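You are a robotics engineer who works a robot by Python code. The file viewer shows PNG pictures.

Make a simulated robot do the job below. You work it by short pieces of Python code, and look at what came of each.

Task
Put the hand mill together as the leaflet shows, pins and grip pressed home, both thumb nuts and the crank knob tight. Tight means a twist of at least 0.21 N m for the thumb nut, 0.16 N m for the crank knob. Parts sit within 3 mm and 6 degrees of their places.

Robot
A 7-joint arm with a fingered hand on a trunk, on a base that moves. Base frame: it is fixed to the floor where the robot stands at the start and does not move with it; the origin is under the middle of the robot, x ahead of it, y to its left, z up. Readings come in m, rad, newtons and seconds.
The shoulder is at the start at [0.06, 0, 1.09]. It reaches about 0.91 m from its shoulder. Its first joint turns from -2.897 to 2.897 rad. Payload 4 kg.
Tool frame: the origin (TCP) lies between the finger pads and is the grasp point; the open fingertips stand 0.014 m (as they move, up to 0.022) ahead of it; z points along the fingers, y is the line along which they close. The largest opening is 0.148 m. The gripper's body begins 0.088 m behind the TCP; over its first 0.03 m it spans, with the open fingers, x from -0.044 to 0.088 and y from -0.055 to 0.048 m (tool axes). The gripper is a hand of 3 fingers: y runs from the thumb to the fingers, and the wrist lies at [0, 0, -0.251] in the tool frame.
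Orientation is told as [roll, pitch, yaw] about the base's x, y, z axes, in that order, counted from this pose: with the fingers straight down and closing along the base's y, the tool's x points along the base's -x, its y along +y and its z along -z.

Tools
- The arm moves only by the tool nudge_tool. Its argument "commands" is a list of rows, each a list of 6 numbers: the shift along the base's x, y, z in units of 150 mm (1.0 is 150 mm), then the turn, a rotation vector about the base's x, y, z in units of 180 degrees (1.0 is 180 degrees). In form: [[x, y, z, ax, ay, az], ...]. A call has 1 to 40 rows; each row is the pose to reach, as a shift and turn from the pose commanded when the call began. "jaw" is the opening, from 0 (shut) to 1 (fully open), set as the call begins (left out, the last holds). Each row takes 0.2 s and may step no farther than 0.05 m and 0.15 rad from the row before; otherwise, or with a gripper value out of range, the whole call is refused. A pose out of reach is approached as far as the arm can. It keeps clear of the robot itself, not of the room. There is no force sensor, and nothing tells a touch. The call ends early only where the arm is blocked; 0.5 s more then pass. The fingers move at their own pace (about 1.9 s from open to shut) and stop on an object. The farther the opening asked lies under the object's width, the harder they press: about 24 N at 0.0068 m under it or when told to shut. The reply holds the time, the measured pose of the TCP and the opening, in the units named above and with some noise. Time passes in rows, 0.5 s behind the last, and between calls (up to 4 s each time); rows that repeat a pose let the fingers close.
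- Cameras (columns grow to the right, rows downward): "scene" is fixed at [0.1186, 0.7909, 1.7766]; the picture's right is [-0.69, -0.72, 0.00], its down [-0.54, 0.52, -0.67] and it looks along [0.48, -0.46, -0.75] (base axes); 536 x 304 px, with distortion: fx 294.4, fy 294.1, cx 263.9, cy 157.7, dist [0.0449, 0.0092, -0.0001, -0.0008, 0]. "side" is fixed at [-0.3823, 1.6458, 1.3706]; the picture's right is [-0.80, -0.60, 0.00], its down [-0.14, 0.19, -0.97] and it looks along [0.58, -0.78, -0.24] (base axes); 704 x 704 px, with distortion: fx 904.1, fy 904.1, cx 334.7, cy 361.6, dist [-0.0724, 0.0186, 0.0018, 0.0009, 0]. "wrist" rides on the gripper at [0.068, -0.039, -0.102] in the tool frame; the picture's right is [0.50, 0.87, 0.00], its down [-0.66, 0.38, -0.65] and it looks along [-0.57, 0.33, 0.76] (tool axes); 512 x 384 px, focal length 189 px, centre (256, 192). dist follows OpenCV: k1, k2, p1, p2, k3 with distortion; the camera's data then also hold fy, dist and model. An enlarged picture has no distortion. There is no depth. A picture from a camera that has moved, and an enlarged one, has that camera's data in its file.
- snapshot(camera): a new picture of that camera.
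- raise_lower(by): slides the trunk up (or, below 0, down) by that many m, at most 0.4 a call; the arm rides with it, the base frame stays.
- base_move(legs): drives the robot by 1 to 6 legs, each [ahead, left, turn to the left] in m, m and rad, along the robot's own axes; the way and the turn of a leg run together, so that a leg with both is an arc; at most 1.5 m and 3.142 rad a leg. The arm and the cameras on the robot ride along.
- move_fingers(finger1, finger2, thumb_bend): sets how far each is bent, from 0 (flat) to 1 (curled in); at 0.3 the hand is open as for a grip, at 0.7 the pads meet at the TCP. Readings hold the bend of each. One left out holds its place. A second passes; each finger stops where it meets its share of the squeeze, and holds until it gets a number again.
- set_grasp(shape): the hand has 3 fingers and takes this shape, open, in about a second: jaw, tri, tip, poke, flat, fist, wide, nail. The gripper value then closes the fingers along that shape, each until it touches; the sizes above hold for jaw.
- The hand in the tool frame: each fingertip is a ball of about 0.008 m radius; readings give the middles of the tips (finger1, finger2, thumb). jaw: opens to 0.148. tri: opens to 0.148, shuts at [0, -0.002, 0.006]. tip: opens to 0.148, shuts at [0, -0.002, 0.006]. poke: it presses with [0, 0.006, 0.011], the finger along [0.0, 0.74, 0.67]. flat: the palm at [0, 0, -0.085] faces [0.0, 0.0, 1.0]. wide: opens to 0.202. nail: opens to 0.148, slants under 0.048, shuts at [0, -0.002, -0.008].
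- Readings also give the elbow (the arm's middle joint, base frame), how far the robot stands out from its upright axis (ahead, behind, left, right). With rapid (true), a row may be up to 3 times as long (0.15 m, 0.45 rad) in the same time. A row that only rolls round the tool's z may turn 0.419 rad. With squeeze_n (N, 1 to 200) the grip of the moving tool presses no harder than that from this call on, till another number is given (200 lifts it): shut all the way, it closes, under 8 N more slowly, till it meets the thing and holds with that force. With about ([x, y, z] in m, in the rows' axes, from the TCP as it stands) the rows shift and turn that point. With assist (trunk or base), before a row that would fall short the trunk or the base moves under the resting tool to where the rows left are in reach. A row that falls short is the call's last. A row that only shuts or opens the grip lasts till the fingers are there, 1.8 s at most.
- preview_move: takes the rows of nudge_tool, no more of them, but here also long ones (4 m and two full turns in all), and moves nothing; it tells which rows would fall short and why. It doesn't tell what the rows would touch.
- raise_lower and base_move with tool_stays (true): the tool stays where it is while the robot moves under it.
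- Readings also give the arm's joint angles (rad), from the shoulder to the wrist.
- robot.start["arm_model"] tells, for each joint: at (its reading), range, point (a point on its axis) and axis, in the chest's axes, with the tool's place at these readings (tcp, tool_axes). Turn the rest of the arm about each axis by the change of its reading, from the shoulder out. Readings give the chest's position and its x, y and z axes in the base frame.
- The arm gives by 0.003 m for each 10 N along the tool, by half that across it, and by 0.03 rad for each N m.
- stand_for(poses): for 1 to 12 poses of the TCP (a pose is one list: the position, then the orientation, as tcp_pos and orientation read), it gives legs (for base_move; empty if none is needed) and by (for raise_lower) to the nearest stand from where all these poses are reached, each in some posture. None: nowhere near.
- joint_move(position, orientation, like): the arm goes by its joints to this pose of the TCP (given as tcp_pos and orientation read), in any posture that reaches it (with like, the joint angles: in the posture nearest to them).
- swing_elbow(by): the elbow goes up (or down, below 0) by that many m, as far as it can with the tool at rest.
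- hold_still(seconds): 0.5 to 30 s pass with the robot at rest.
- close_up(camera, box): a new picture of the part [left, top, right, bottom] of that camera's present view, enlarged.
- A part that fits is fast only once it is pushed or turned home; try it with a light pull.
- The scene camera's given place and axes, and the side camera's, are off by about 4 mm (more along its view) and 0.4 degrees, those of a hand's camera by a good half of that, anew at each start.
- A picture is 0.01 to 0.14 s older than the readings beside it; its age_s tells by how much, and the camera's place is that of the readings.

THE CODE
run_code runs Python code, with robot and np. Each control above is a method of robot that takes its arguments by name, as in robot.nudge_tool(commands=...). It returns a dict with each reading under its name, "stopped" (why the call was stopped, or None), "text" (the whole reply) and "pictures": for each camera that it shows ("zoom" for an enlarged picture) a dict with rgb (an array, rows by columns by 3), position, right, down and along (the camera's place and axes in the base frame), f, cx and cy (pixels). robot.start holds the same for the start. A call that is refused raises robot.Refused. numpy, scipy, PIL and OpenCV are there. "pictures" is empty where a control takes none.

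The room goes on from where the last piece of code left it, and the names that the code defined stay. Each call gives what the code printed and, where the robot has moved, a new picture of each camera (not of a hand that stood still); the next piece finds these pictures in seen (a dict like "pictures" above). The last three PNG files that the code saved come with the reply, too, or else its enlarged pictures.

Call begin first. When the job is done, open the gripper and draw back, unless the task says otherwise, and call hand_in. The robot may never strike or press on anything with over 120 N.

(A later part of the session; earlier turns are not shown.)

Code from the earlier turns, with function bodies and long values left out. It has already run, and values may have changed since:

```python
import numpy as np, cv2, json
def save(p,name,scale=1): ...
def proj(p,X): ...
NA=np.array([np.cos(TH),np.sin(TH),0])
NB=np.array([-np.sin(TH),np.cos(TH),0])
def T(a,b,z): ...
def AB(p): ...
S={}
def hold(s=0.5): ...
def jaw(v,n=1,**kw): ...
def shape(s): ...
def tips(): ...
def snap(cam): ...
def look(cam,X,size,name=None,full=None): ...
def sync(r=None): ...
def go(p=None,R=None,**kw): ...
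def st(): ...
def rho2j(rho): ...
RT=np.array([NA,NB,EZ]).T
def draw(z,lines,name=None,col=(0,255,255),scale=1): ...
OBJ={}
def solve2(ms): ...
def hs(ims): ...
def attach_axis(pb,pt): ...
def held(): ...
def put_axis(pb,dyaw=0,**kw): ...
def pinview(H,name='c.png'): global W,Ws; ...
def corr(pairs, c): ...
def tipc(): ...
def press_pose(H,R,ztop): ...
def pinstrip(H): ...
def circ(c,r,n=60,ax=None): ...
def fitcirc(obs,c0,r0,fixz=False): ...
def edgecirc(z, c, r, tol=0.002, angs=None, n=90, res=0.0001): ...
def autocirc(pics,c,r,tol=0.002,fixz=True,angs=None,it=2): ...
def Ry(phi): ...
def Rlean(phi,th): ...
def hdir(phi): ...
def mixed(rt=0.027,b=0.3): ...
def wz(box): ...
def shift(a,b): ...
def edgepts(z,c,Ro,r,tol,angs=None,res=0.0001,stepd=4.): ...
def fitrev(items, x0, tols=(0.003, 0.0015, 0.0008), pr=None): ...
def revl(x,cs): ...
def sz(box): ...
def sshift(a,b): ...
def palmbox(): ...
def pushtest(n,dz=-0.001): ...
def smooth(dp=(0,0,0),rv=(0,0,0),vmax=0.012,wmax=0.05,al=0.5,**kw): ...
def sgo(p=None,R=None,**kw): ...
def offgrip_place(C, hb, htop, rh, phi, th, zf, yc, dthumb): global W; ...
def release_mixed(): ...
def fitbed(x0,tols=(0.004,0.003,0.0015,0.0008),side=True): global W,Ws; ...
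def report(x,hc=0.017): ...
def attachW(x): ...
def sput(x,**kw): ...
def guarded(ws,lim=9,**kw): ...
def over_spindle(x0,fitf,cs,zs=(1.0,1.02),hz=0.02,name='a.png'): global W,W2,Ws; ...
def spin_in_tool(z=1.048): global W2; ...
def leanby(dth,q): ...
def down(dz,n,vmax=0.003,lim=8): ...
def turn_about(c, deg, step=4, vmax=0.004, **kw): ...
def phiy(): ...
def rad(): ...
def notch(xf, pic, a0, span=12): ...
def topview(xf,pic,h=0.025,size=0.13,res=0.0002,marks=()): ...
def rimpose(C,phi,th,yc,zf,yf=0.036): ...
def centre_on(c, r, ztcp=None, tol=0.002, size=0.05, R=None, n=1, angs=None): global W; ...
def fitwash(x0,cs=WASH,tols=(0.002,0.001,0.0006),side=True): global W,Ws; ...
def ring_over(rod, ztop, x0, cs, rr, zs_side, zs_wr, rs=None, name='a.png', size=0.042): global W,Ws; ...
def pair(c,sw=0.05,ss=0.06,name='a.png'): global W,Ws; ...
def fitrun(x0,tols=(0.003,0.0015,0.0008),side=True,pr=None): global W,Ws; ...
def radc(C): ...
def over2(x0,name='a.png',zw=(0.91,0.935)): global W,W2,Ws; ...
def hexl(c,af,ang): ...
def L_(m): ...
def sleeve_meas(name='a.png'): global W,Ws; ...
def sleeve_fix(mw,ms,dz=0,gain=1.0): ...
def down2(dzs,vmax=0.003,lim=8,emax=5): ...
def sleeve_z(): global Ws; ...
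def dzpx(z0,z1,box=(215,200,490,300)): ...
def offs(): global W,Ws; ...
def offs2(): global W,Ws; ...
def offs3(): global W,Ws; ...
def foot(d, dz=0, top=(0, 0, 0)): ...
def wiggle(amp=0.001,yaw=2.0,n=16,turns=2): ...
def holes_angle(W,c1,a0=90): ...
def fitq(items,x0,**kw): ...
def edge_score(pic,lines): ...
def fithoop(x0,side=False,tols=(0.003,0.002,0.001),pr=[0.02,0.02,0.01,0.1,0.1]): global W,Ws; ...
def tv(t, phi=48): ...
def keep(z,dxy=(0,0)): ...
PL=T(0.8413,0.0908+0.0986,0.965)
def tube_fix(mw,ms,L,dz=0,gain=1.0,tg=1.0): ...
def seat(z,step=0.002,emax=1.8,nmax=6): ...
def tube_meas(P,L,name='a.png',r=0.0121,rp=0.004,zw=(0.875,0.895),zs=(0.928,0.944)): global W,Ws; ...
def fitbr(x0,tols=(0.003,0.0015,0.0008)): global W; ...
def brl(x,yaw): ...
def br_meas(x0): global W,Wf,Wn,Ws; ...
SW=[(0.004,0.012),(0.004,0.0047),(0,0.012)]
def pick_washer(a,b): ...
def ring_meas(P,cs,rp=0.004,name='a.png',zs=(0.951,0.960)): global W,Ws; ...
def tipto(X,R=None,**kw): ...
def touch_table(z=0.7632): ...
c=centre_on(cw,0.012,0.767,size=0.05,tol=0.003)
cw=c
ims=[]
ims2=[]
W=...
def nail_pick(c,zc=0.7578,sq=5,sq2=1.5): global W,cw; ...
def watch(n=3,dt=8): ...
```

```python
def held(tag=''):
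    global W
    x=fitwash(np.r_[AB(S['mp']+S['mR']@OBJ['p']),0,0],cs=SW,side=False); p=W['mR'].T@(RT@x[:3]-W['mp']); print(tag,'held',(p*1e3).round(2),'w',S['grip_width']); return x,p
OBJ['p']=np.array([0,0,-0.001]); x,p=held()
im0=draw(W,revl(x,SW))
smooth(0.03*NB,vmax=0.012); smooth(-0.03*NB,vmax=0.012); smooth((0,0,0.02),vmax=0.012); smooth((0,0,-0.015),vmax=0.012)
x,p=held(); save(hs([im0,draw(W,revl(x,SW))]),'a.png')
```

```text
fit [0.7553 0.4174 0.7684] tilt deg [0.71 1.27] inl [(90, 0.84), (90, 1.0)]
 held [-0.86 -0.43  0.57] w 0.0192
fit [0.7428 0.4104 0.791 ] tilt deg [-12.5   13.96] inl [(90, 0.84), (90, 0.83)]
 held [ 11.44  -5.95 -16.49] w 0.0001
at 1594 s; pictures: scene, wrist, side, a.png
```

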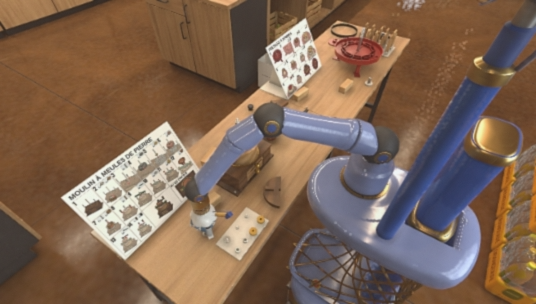

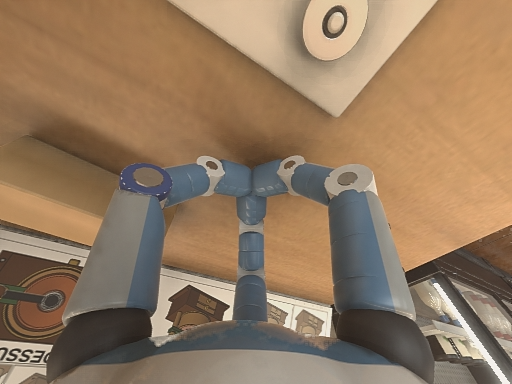

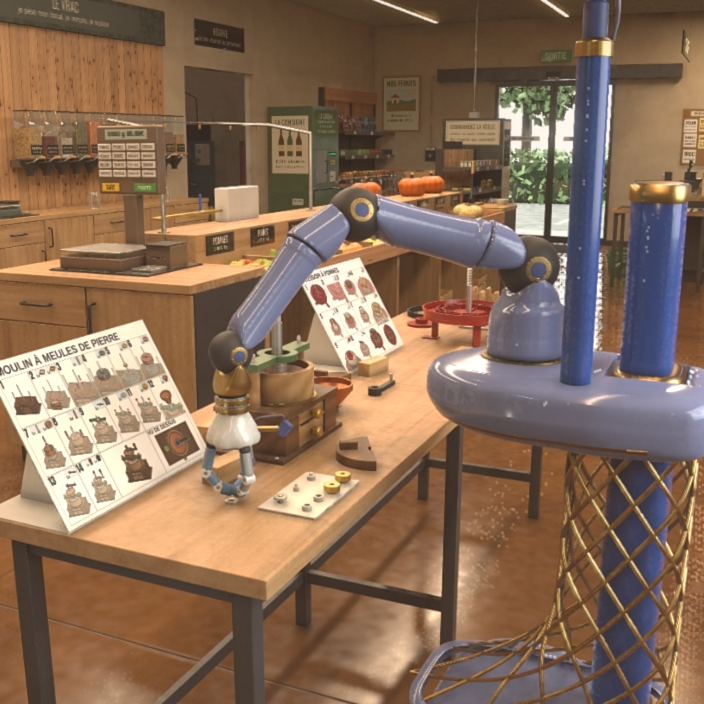

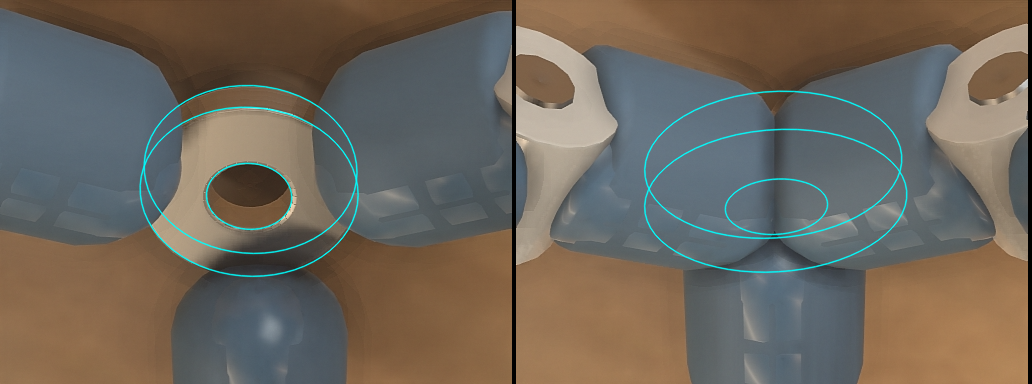

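```python
smooth((0,0,0.05),vmax=0.015); jaw(0.034/0.148,squeeze_n=200); hold()
W1=snap('wrist'); W1['tp']=S['p'].copy(); W1['tR']=S['R'].copy(); W1['cam']='wrist'; save(W1,'a.png')
w2=T(0.670,0.4065,0.778)
A=look('wrist',w2,0.06)
go(T(0.71,0.41,0.84),Ry(90)); go(T(0.67,0.4065,0.81),Ry(90),step=0.015); st()
B=look('wrist',w2,0.05); Ws=look('side',w2,0.07)
x=fitq([(P,h,r_,None) for P in (A,B) for h,r_ in SW[:2]],np.r_[0.670,0.4065,0.774,0,0],tols=(0.002,0.001,0.0006),pr=[0.02,0.02,0.02,0.02,0.02])[0]; print(x)
save(hs([draw(A,revl(x,SW)),draw(B,revl(x,SW))]),'b.png'); save(draw(Ws,revl(x,SW)),'c.png')
```

```text
t 1599.5 ab [0.6701 0.4072 0.8111] err [0.1 0.7 1.1] [-2. -3.  4.] yaw 0.004 w 0.0327 q [-0.648, 0.951, 0.243, 1.672, -0.382, 0.564, -0.452]
[ 0.6706  0.4065  0.7729  0.1403 -0.0878]
at 1599 s; pictures: scene, wrist, side, a.png, b.png, c.png
```

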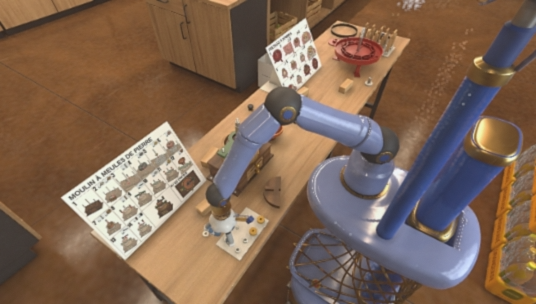

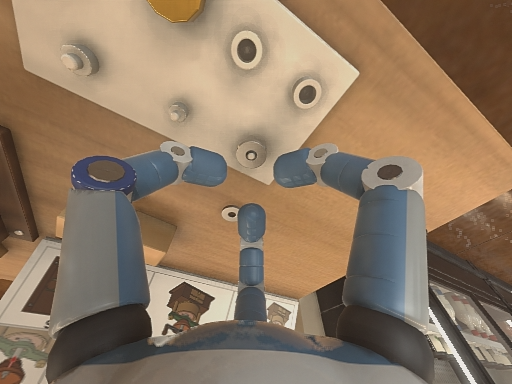

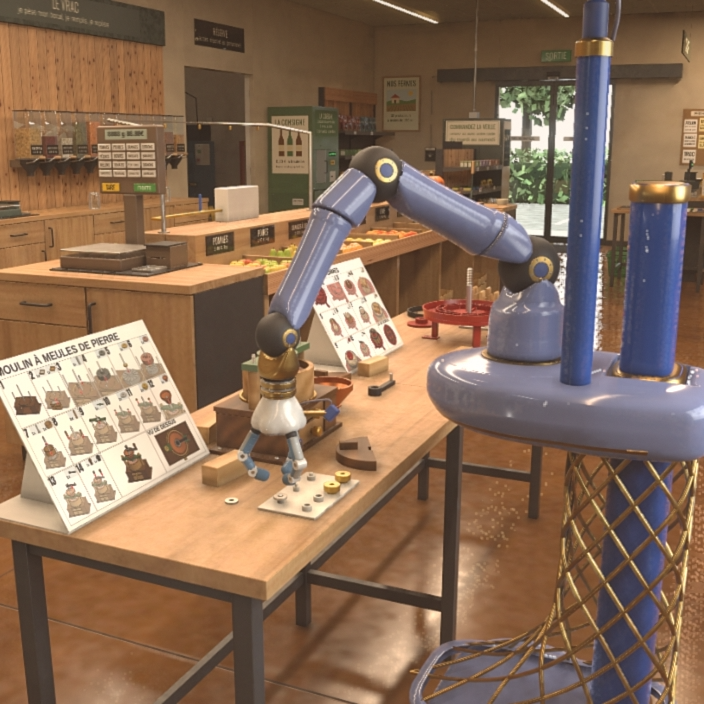

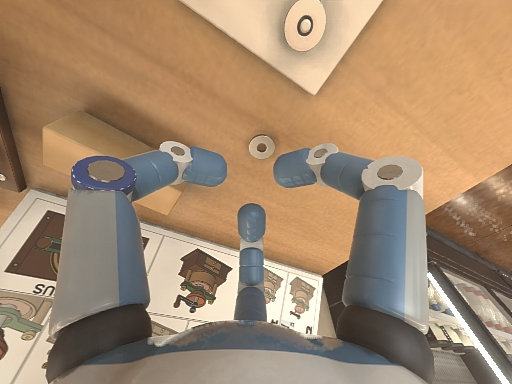

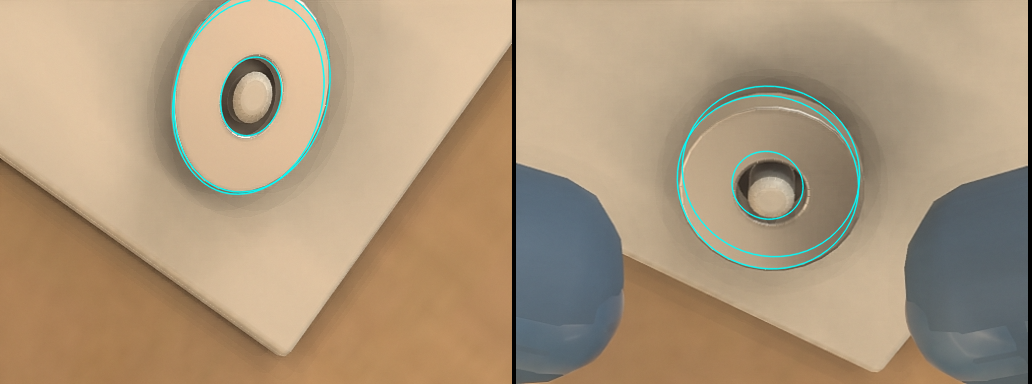

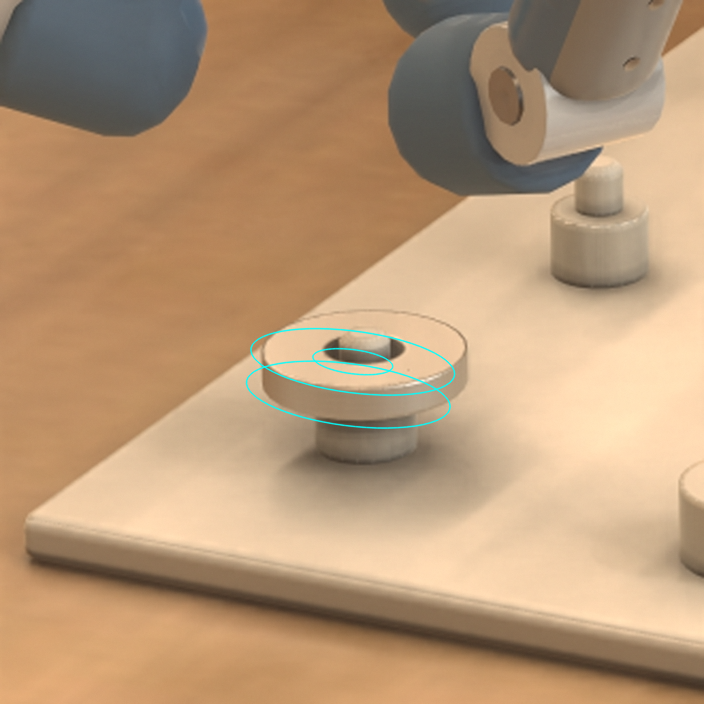

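```python
smooth((0,0,0.03),vmax=0.012); shape('jaw'); jaw(rho2j(0.027),squeeze_n=200); go(T(0.67,0.4065,0.81),Ry(90),step=0.015)
c=centre_on(T(0.670,0.4065,0.7775),0.012,0.795,size=0.045); c=centre_on(c,0.012,0.785,size=0.045,tol=0.0015); w2=c
for k in range(8):
    r=smooth((0,0,-0.001),vmax=0.003,al=0); 
    W=look('wrist',w2,0.05); c_,r_,q_=autocirc([W],w2,0.012,tol=0.0015)
    print(S['mp'][2].round(4),S['cp'][2].round(4),S['err'].round(1),S['erot'].round(0),tips()[:,2],AB(c_),round(r_,4),proj(snap('wrist'),c_)[0].round(2))
    if S['err'][2]>2.4: break
pair(w2,0.07,0.08)
```

```text
circle [0.6706 0.4062 0.7775] 0.0121 0.92 off [2.  1.2 0. ]
circle [0.6707 0.4064 0.7775] 0.012 0.97 off [-1.3 -2.   0. ]
0.784 0.7841 [ 1.2  1.8 -0.1] [-2. -0.  1.] [0.0059 0.0059 0.0056] [0.6712 0.4067 0.7775] 0.012 [251.34 174.77]
0.7827 0.7831 [ 0.4  0.  -0.5] [-2. -0.  2.] [0.0059 0.0059 0.0056] [0.6709 0.4061 0.7775] 0.0121 [252.34 176.98]
0.7827 0.7821 [0.4 0.  0.5] [-2. -0.  2.] [0.0059 0.0059 0.0056] [0.6708 0.4061 0.7775] 0.0121 [252.44 176.98]
0.7811 0.7811 [0.5 0.4 0. ] [-1.  0.  3.] [0.0059 0.0059 0.0056] [0.6706 0.406  0.7775] 0.0121 [252.03 177.59]
0.7808 0.7801 [-0.4  1.   0.7] [ 0. -1.  1.] [0.0051 0.0059 0.0064] [0.6701 0.407  0.7775] 0.0121 [252.23 178.69]
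0.7817 0.7791 [0.6 1.  2.6] [ 1. -1.  1.] [0.0059 0.0062 0.0058] [0.6717 0.4068 0.7775] 0.0122 [251.59 178.3 ]
at 1613 s; pictures: scene, wrist, side, a.png
```

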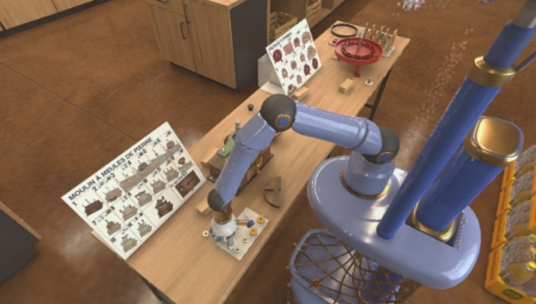

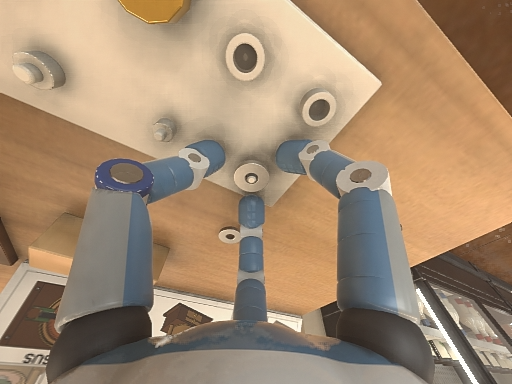

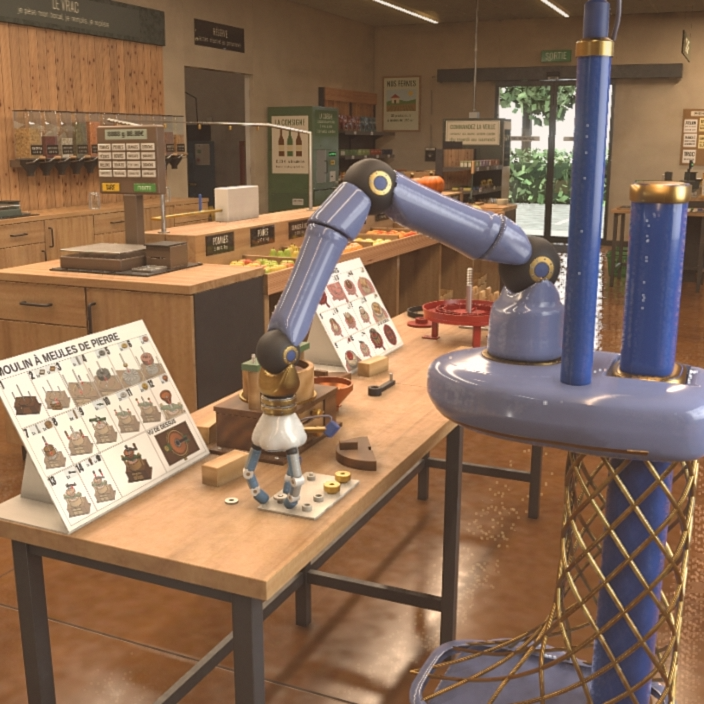

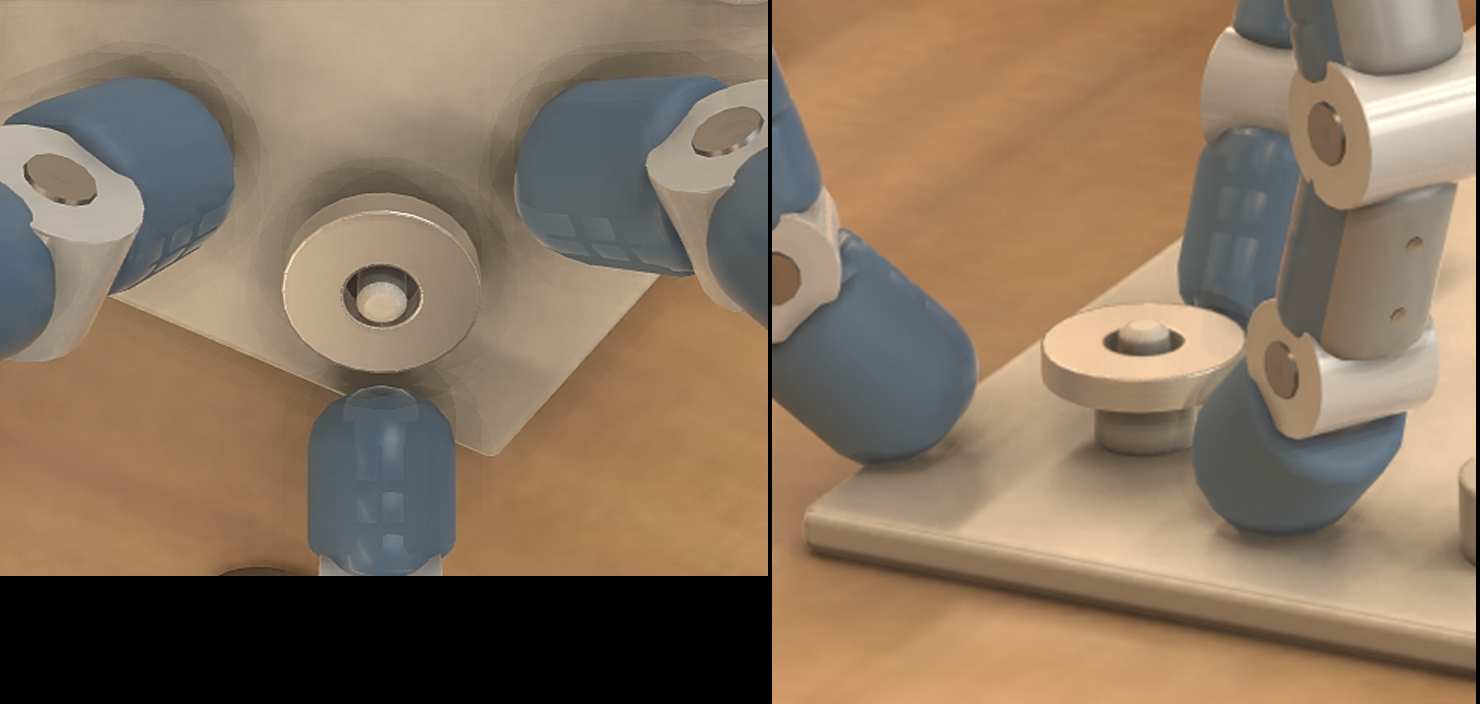

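```python
smooth((0,0,0.0015),al=0); st()
jaw(0,squeeze_n=3); hold(); hold(); print(tips().ravel(),S['grip_width'])
smooth((0,0,0.004),vmax=0.002,al=0)
def watch(n=3,dt=8,dz=0.003):
    ims=[];ims2=[]
    for k in range(n):
        W=look('wrist',S['mp']+[0,0,dz],0.04); Ws=look('side',S['mp']+[0,0,dz],0.06); ims.append(draw(W,[])); ims2.append(cv2.resize(np.asarray(draw(Ws,[])),(512,512))); print(S['t'],tips().ravel(),S['grip_width'])
        if k<n-1: hold(dt)
    save(hs(ims),'a.png'); save(hs(ims2),'b.png')
watch(3,10,-0.005)
```

```text
t 1613.8 ab [0.6702 0.4059 0.7808] err [-0.2  0.7  0.1] [-0. -3.  1.] yaw 0.0 w 0.0377 q [-0.656, 1.018, 0.225, 1.653, -0.394, 0.515, -0.442]
[ 0.0141  0.0087  0.0059 -0.0162  0.0092  0.0056 -0.0004 -0.0176  0.006 ] 0.0207
1617.1 [ 0.0141  0.0087  0.0059 -0.0162  0.0092  0.0056 -0.0004 -0.0176  0.006 ] 0.0207
1627.1 [ 0.0141  0.0087  0.0059 -0.0152  0.0084  0.0061 -0.0004 -0.0176  0.006 ] 0.02
1637.1 [ 0.0141  0.0087  0.0059 -0.0158  0.0084  0.0047 -0.0003 -0.0171  0.0054] 0.021
at 1637 s; pictures: scene, wrist, side, a.png, b.png
```

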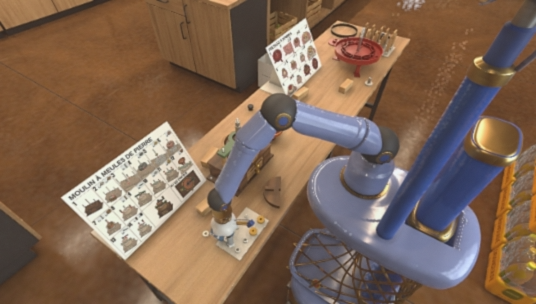

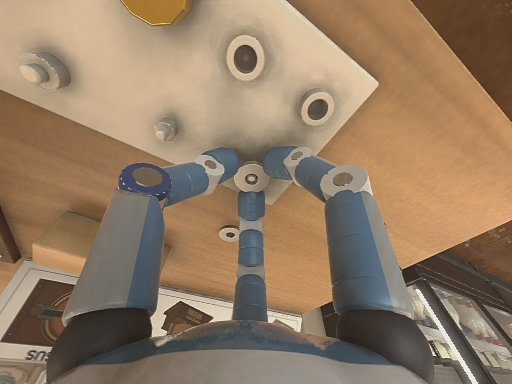

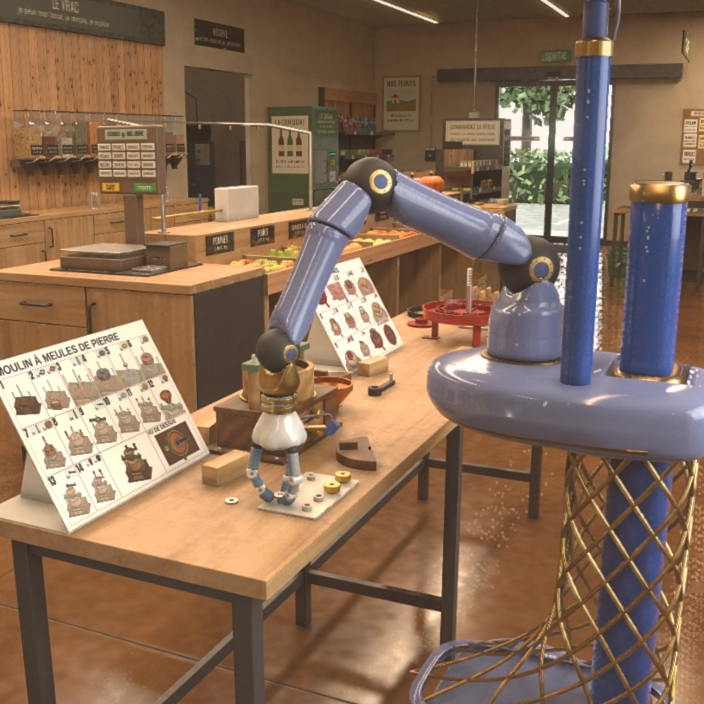

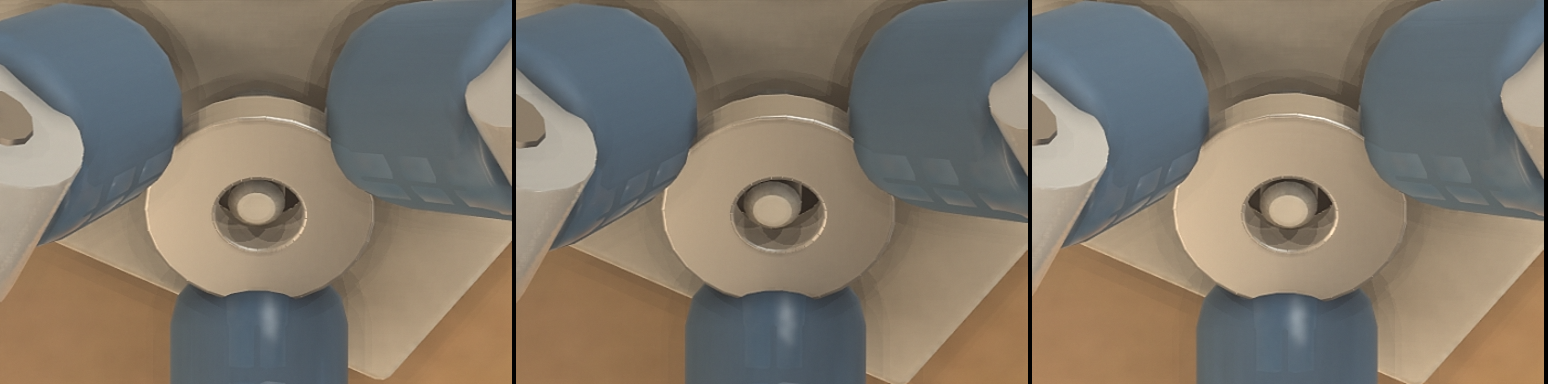

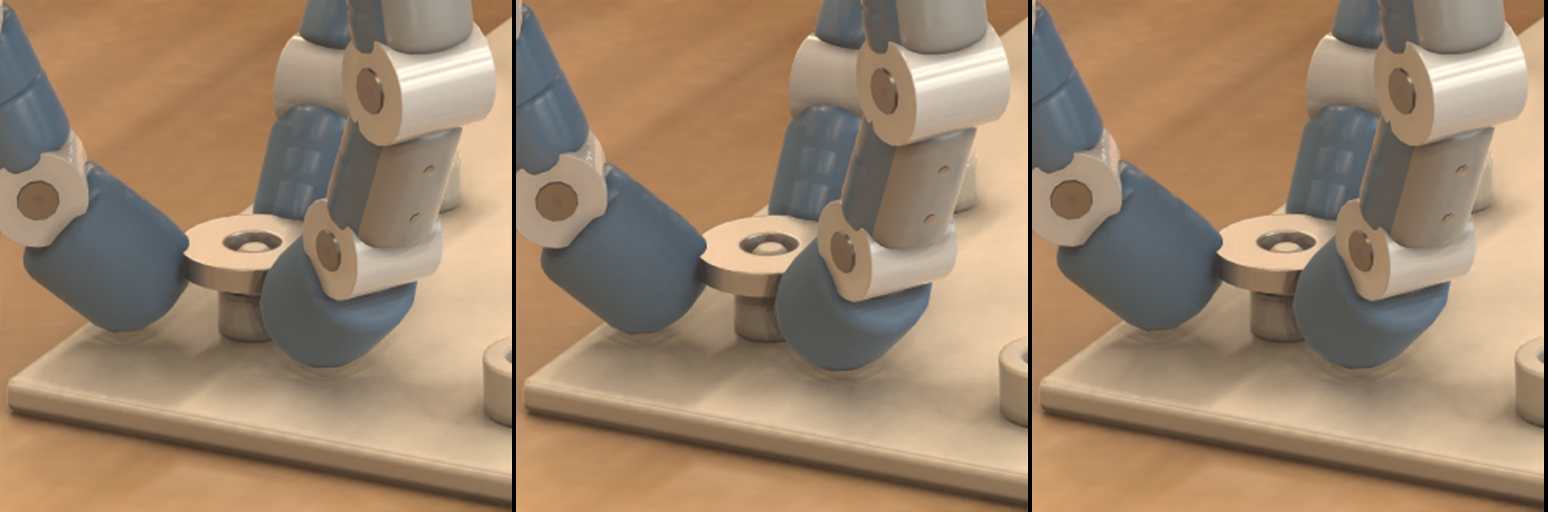

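```python
OBJ['p']=np.array([0,0,0.007]); OBJ['R']=S['mR'].T@RT
def ok():
    assert S['grip_width']>0.017, 'lost'
smooth((0,0,0.012),vmax=0.004); ok(); x,p=held('a')
smooth((0,0,0.03),vmax=0.010); ok(); x,p=held('b'); im0=draw(W,revl(x,SW))
smooth((0,0,0.02),vmax=0.012); smooth((0,0,-0.02),vmax=0.012); x,p=held('c')
save(hs([im0,draw(W,revl(x,SW))]),'a.png')
```

```text
fit [0.671  0.4075 0.7898] tilt deg [-0.    2.36] inl [(90, 0.84), (90, 0.96)]
a held [-0.27  0.64  6.18] w 0.0205
fit [0.6713 0.4062 0.8211] tilt deg [0.67 1.39] inl [(90, 0.89), (90, 0.99)]
b held [-0.46  0.63  6.39] w 0.0205
fit [0.671  0.4075 0.8192] tilt deg [0.93 1.47] inl [(90, 0.87), (90, 0.98)]
c held [-0.48  0.64  6.39] w 0.0205
at 1642 s; pictures: scene, wrist, side, a.png
```

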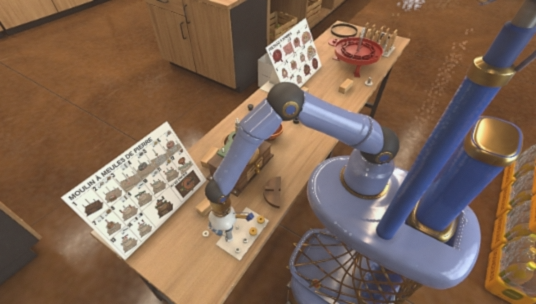

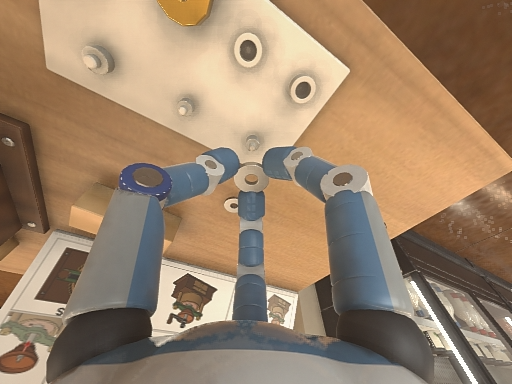

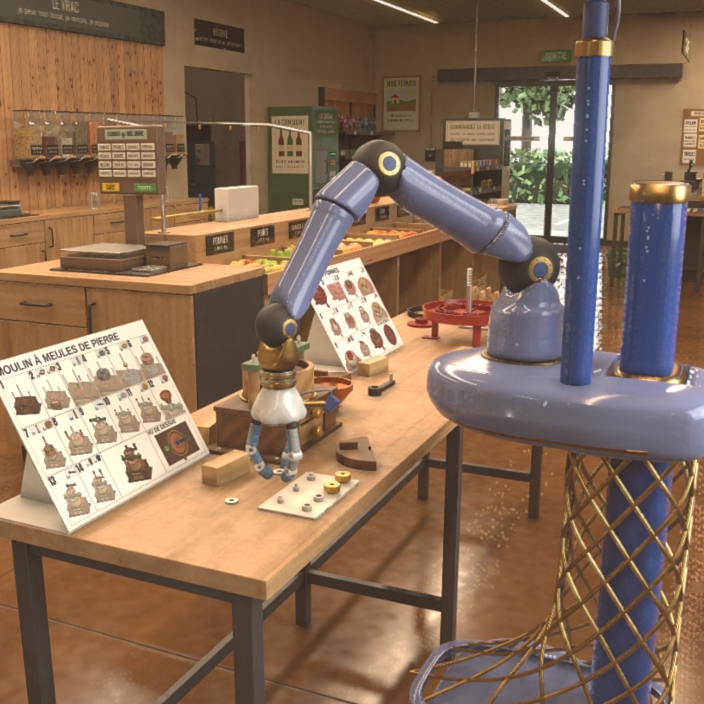

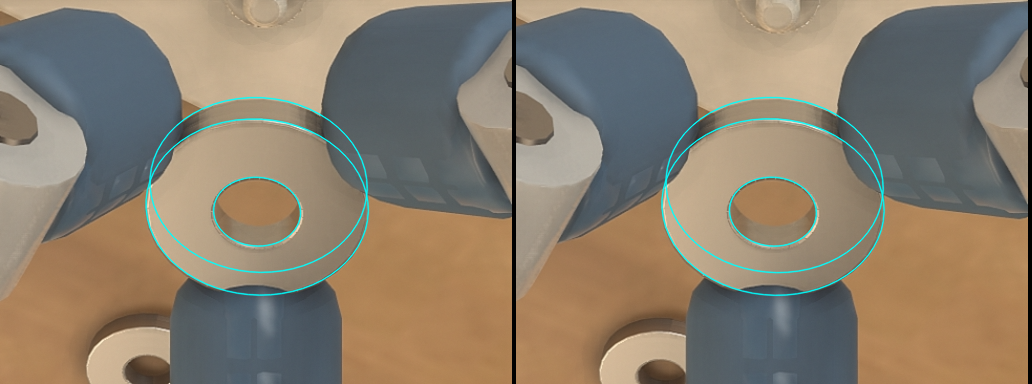

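```python
attachW(np.r_[x[:3],0,0,0])
sgo(T(0.74,0.34,0.90),vmax=0.014); ok(); sgo(T(0.80,0.29,0.99),vmax=0.014); ok(); x,p=held('d')
assert np.linalg.norm(p-OBJ['p'])<0.0015
sput([0.8413,0.1894,0.982,0,0,0],vmax=0.012); ok(); sput([0.8413,0.1894,0.969,0,0,0],vmax=0.005); ok(); st()
x,d=ring_meas(PL,SW)
```

```text
fit [0.8015 0.2909 0.9837] tilt deg [0.53 1.31] inl [(90, 0.89), (90, 0.93)]
d held [-0.44  0.69  6.38] w 0.0204
t 1653.0 ab [0.8385 0.1875 0.976 ] err [-2.3 -1.2  0.6] [-1. -0. -1.] yaw 0.0 w 0.0205 q [-0.028, 0.698, 0.356, 1.541, -0.278, 0.953, -1.096]
fit [0.8394 0.1884 0.969 ] tilt deg [0.6  0.64] inl [(90, 0.87), (90, 1.0)]
post r 4.53 3.45 need [1.74 1.19 0.  ] z 0.969
at 1653 s; pictures: scene, wrist, side, a.png
```

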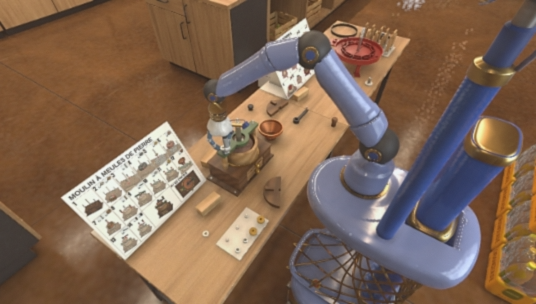

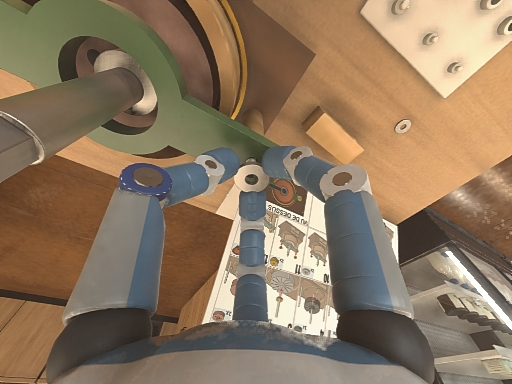

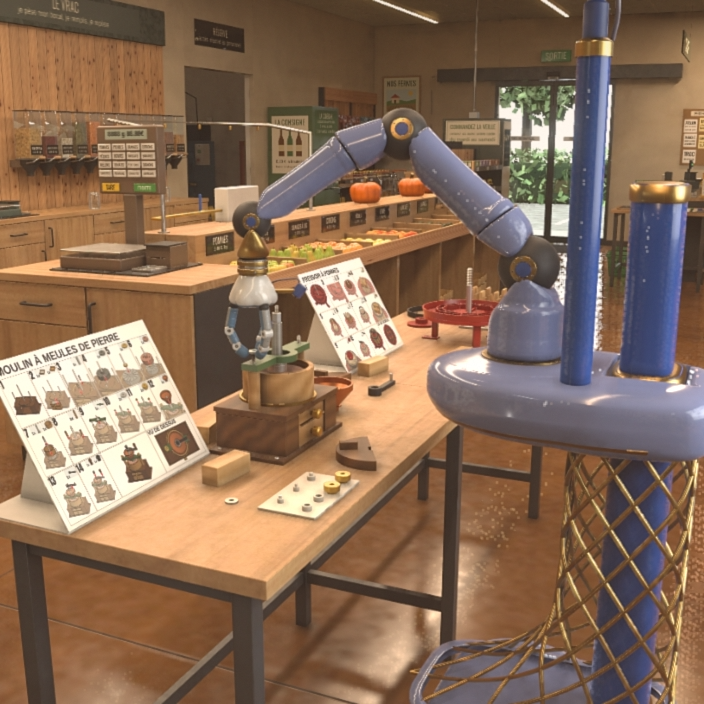

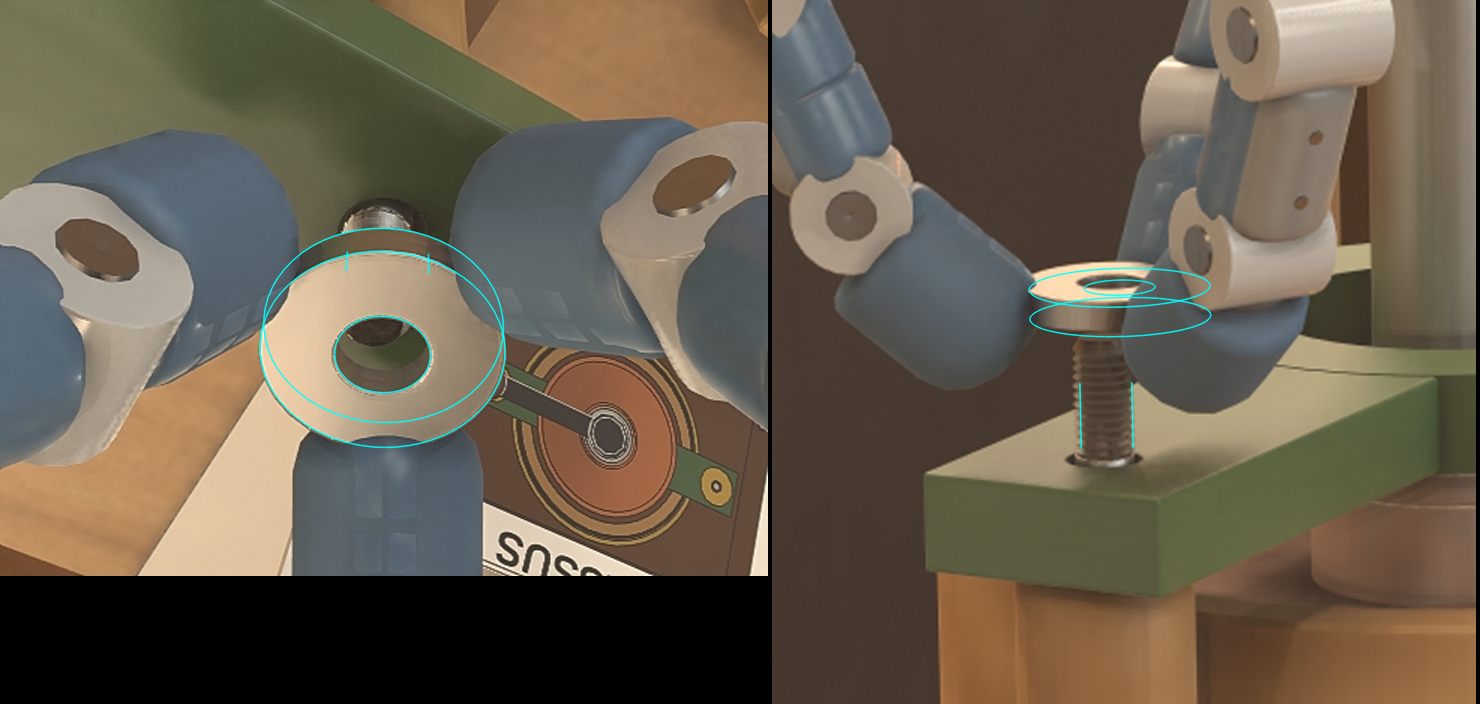

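```python
sync(); smooth(0.0016*NA+0.0009*NB+[0,0,-0.0012],vmax=0.002,al=0); st()
def both(c,sw=0.04,ss=0.05,lines=[]):
    global W,Ws
    W=look('wrist',c,sw); Ws=look('side',c,ss); save(hs([draw(W,lines,scale=1.5),draw(Ws,lines)]),'a.png')
both(PL+[0,0,0.001])
```

```text
t 1653.8 ab [0.8416 0.1901 0.9745] err [ 1.5  1.7 -0.4] [-0. -1.  0.] yaw 0.0 w 0.0205 q [-0.031, 0.705, 0.354, 1.531, -0.279, 0.958, -1.096]
at 1654 s; pictures: scene, wrist, side, a.png
```

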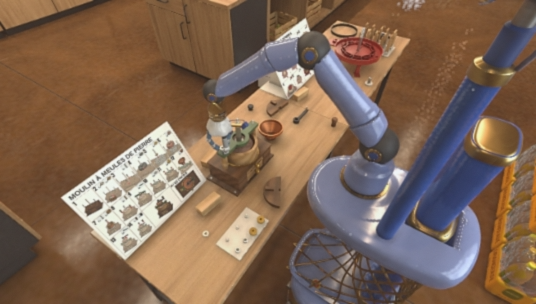

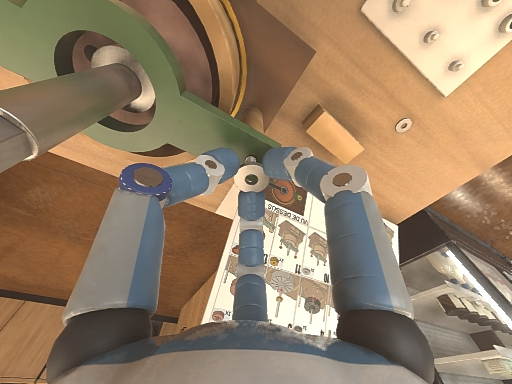

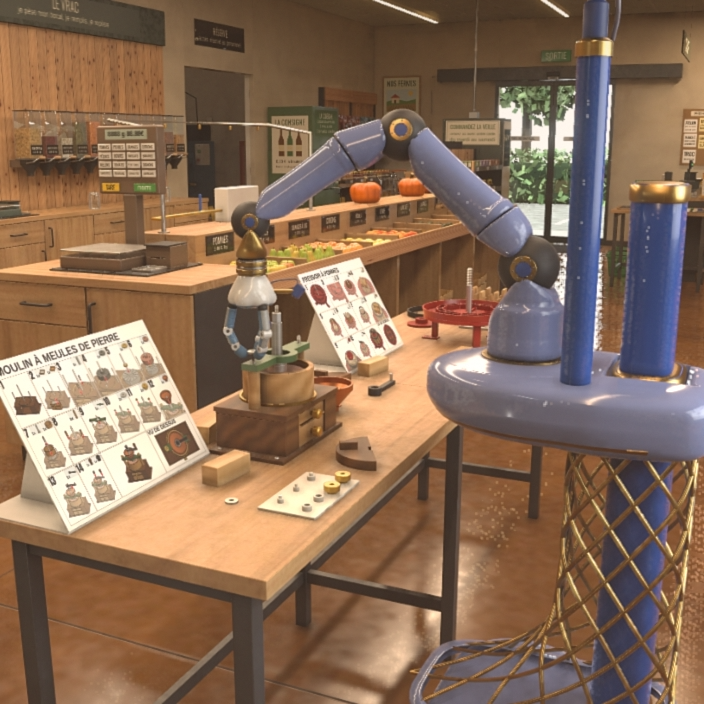

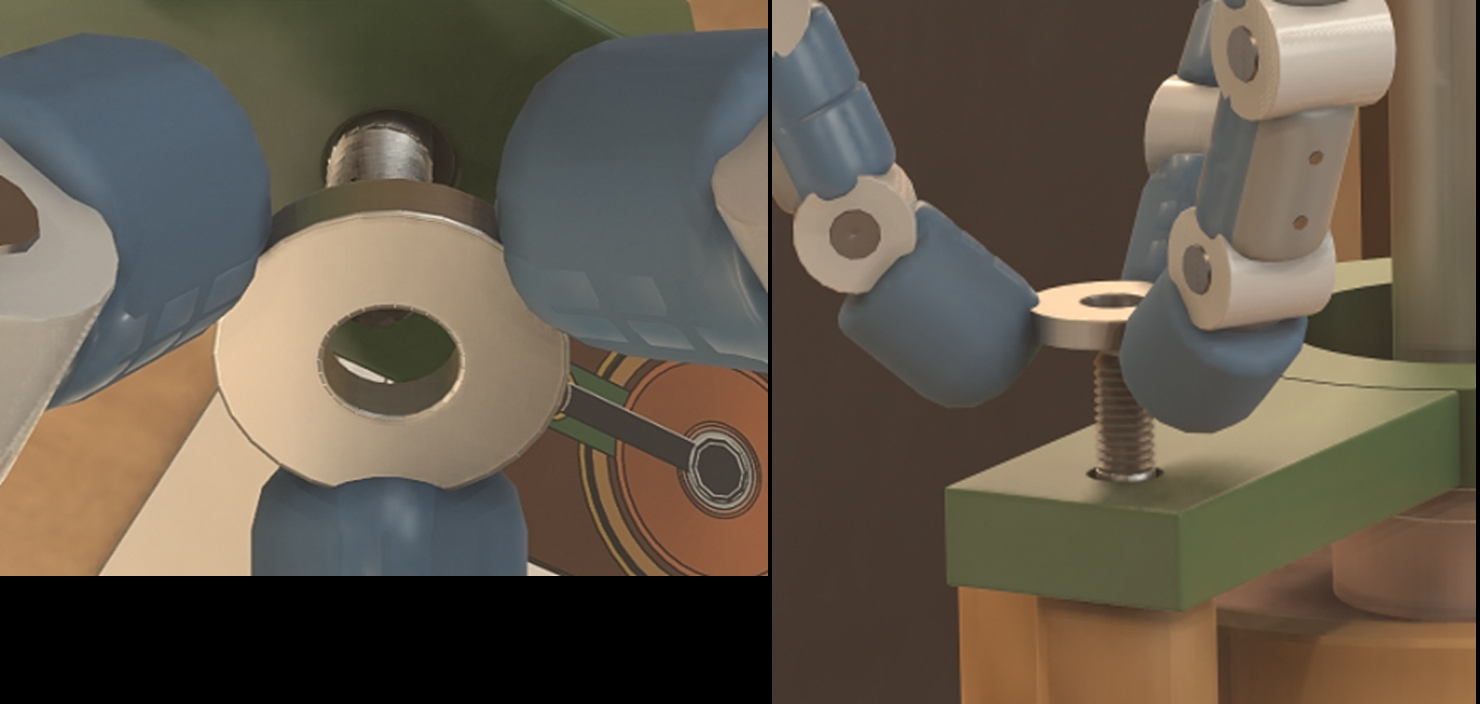

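```python
smooth(-0.0004*NA-0.0011*NB,vmax=0.002,al=0); st(); both(PL+[0,0,0.001])
```

```text
t 1654.5 ab [0.8415 0.1879 0.9748] err [1.7 0.6 0. ] [ 1. -1. -0.] yaw 0.0 w 0.0205 q [-0.03, 0.705, 0.354, 1.532, -0.279, 0.955, -1.098]
at 1655 s; pictures: scene, wrist, side, a.png
```

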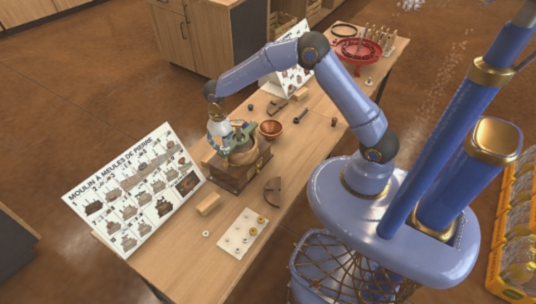

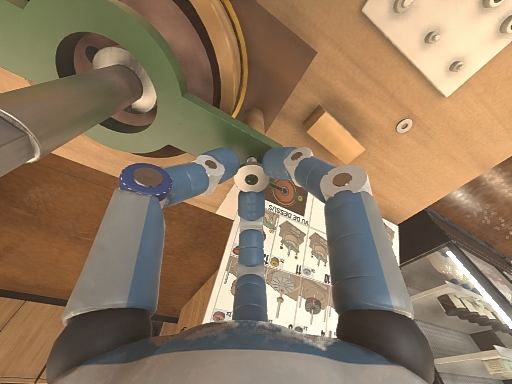

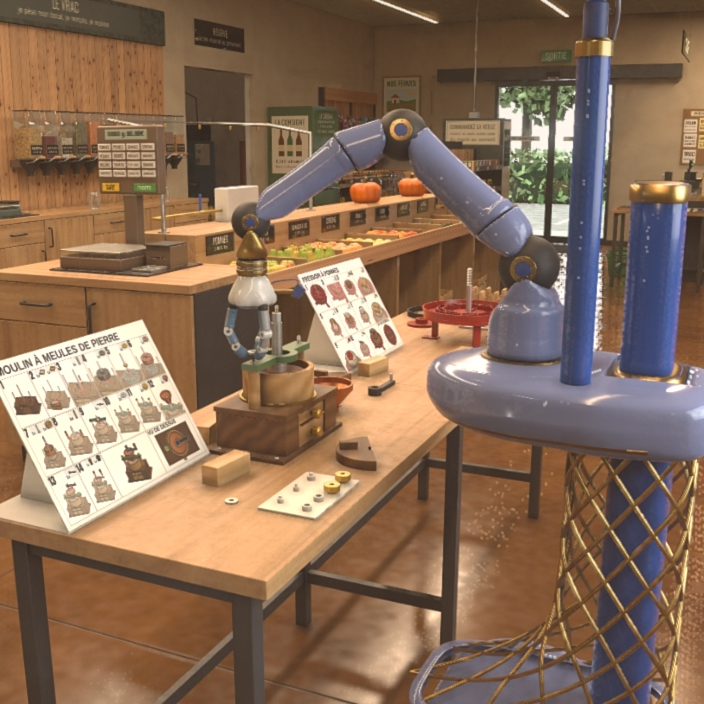

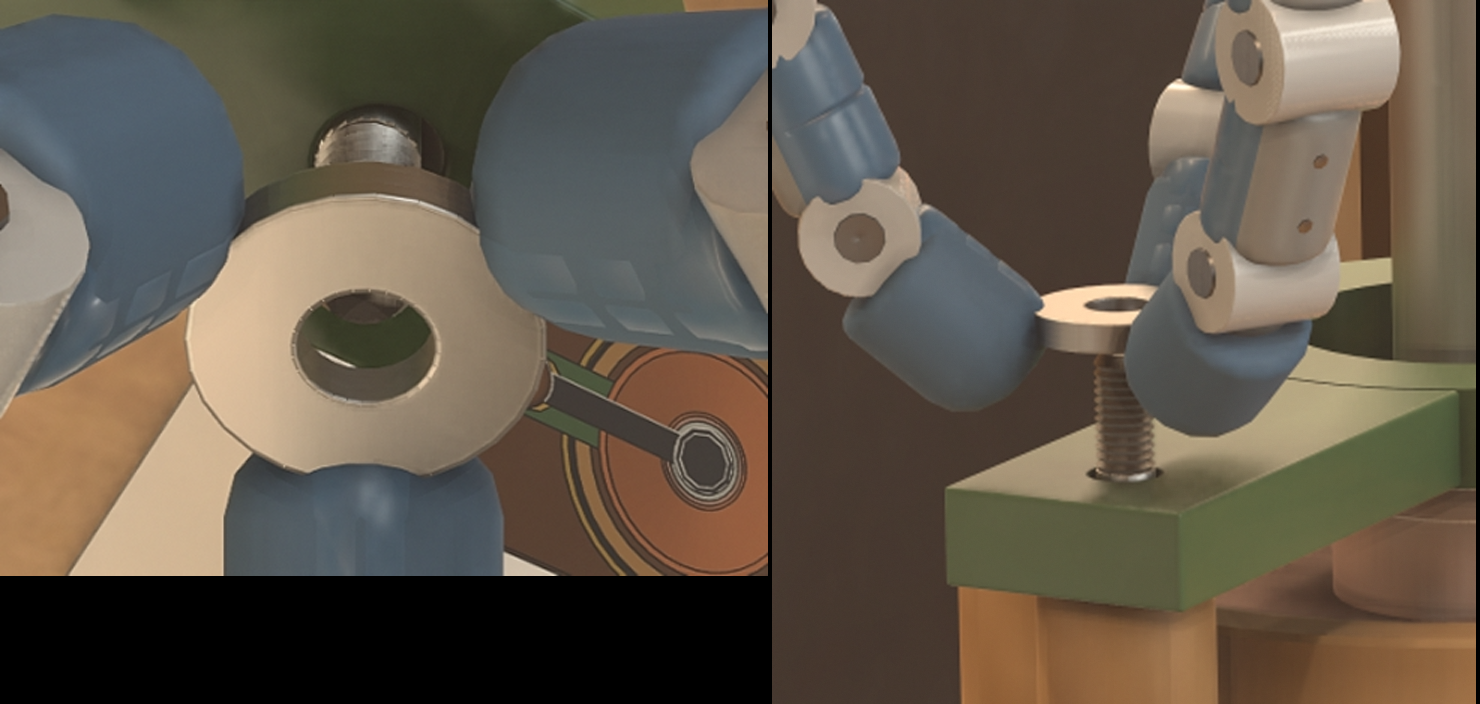

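```python
smooth((0,0,-0.004),vmax=0.0015,al=0); st(); x,p=held()
if np.linalg.norm(p-OBJ['p'])<0.001:
    smooth((0,0,-0.004),vmax=0.002,al=0); st(); x,p=held()
both(PL+[0,0,0.001])
```

```text
t 1655.9 ab [0.8419 0.1887 0.9707] err [ 2.2  1.4 -0.1] [ 1. -1.  1.] yaw 0.001 w 0.0205 q [-0.03, 0.714, 0.353, 1.532, -0.281, 0.948, -1.096]
fit [0.843  0.1896 0.9635] tilt deg [0.62 0.15] inl [(90, 0.86), (90, 1.0)]
 held [-1.01  0.94  7.14] w 0.0205
t 1657.0 ab [0.8424 0.1881 0.9662] err [ 2.7  0.8 -0.6] [ 2. -1. -0.] yaw 0.0 w 0.0212 q [-0.033, 0.721, 0.351, 1.534, -0.284, 0.939, -1.094]
fit [0.8431 0.1891 0.9592] tilt deg [1.5  0.66] inl [(90, 0.82), (90, 1.0)]
 held [-0.71  0.95  6.96] w 0.0212
at 1657 s; pictures: scene, wrist, side, a.png
```

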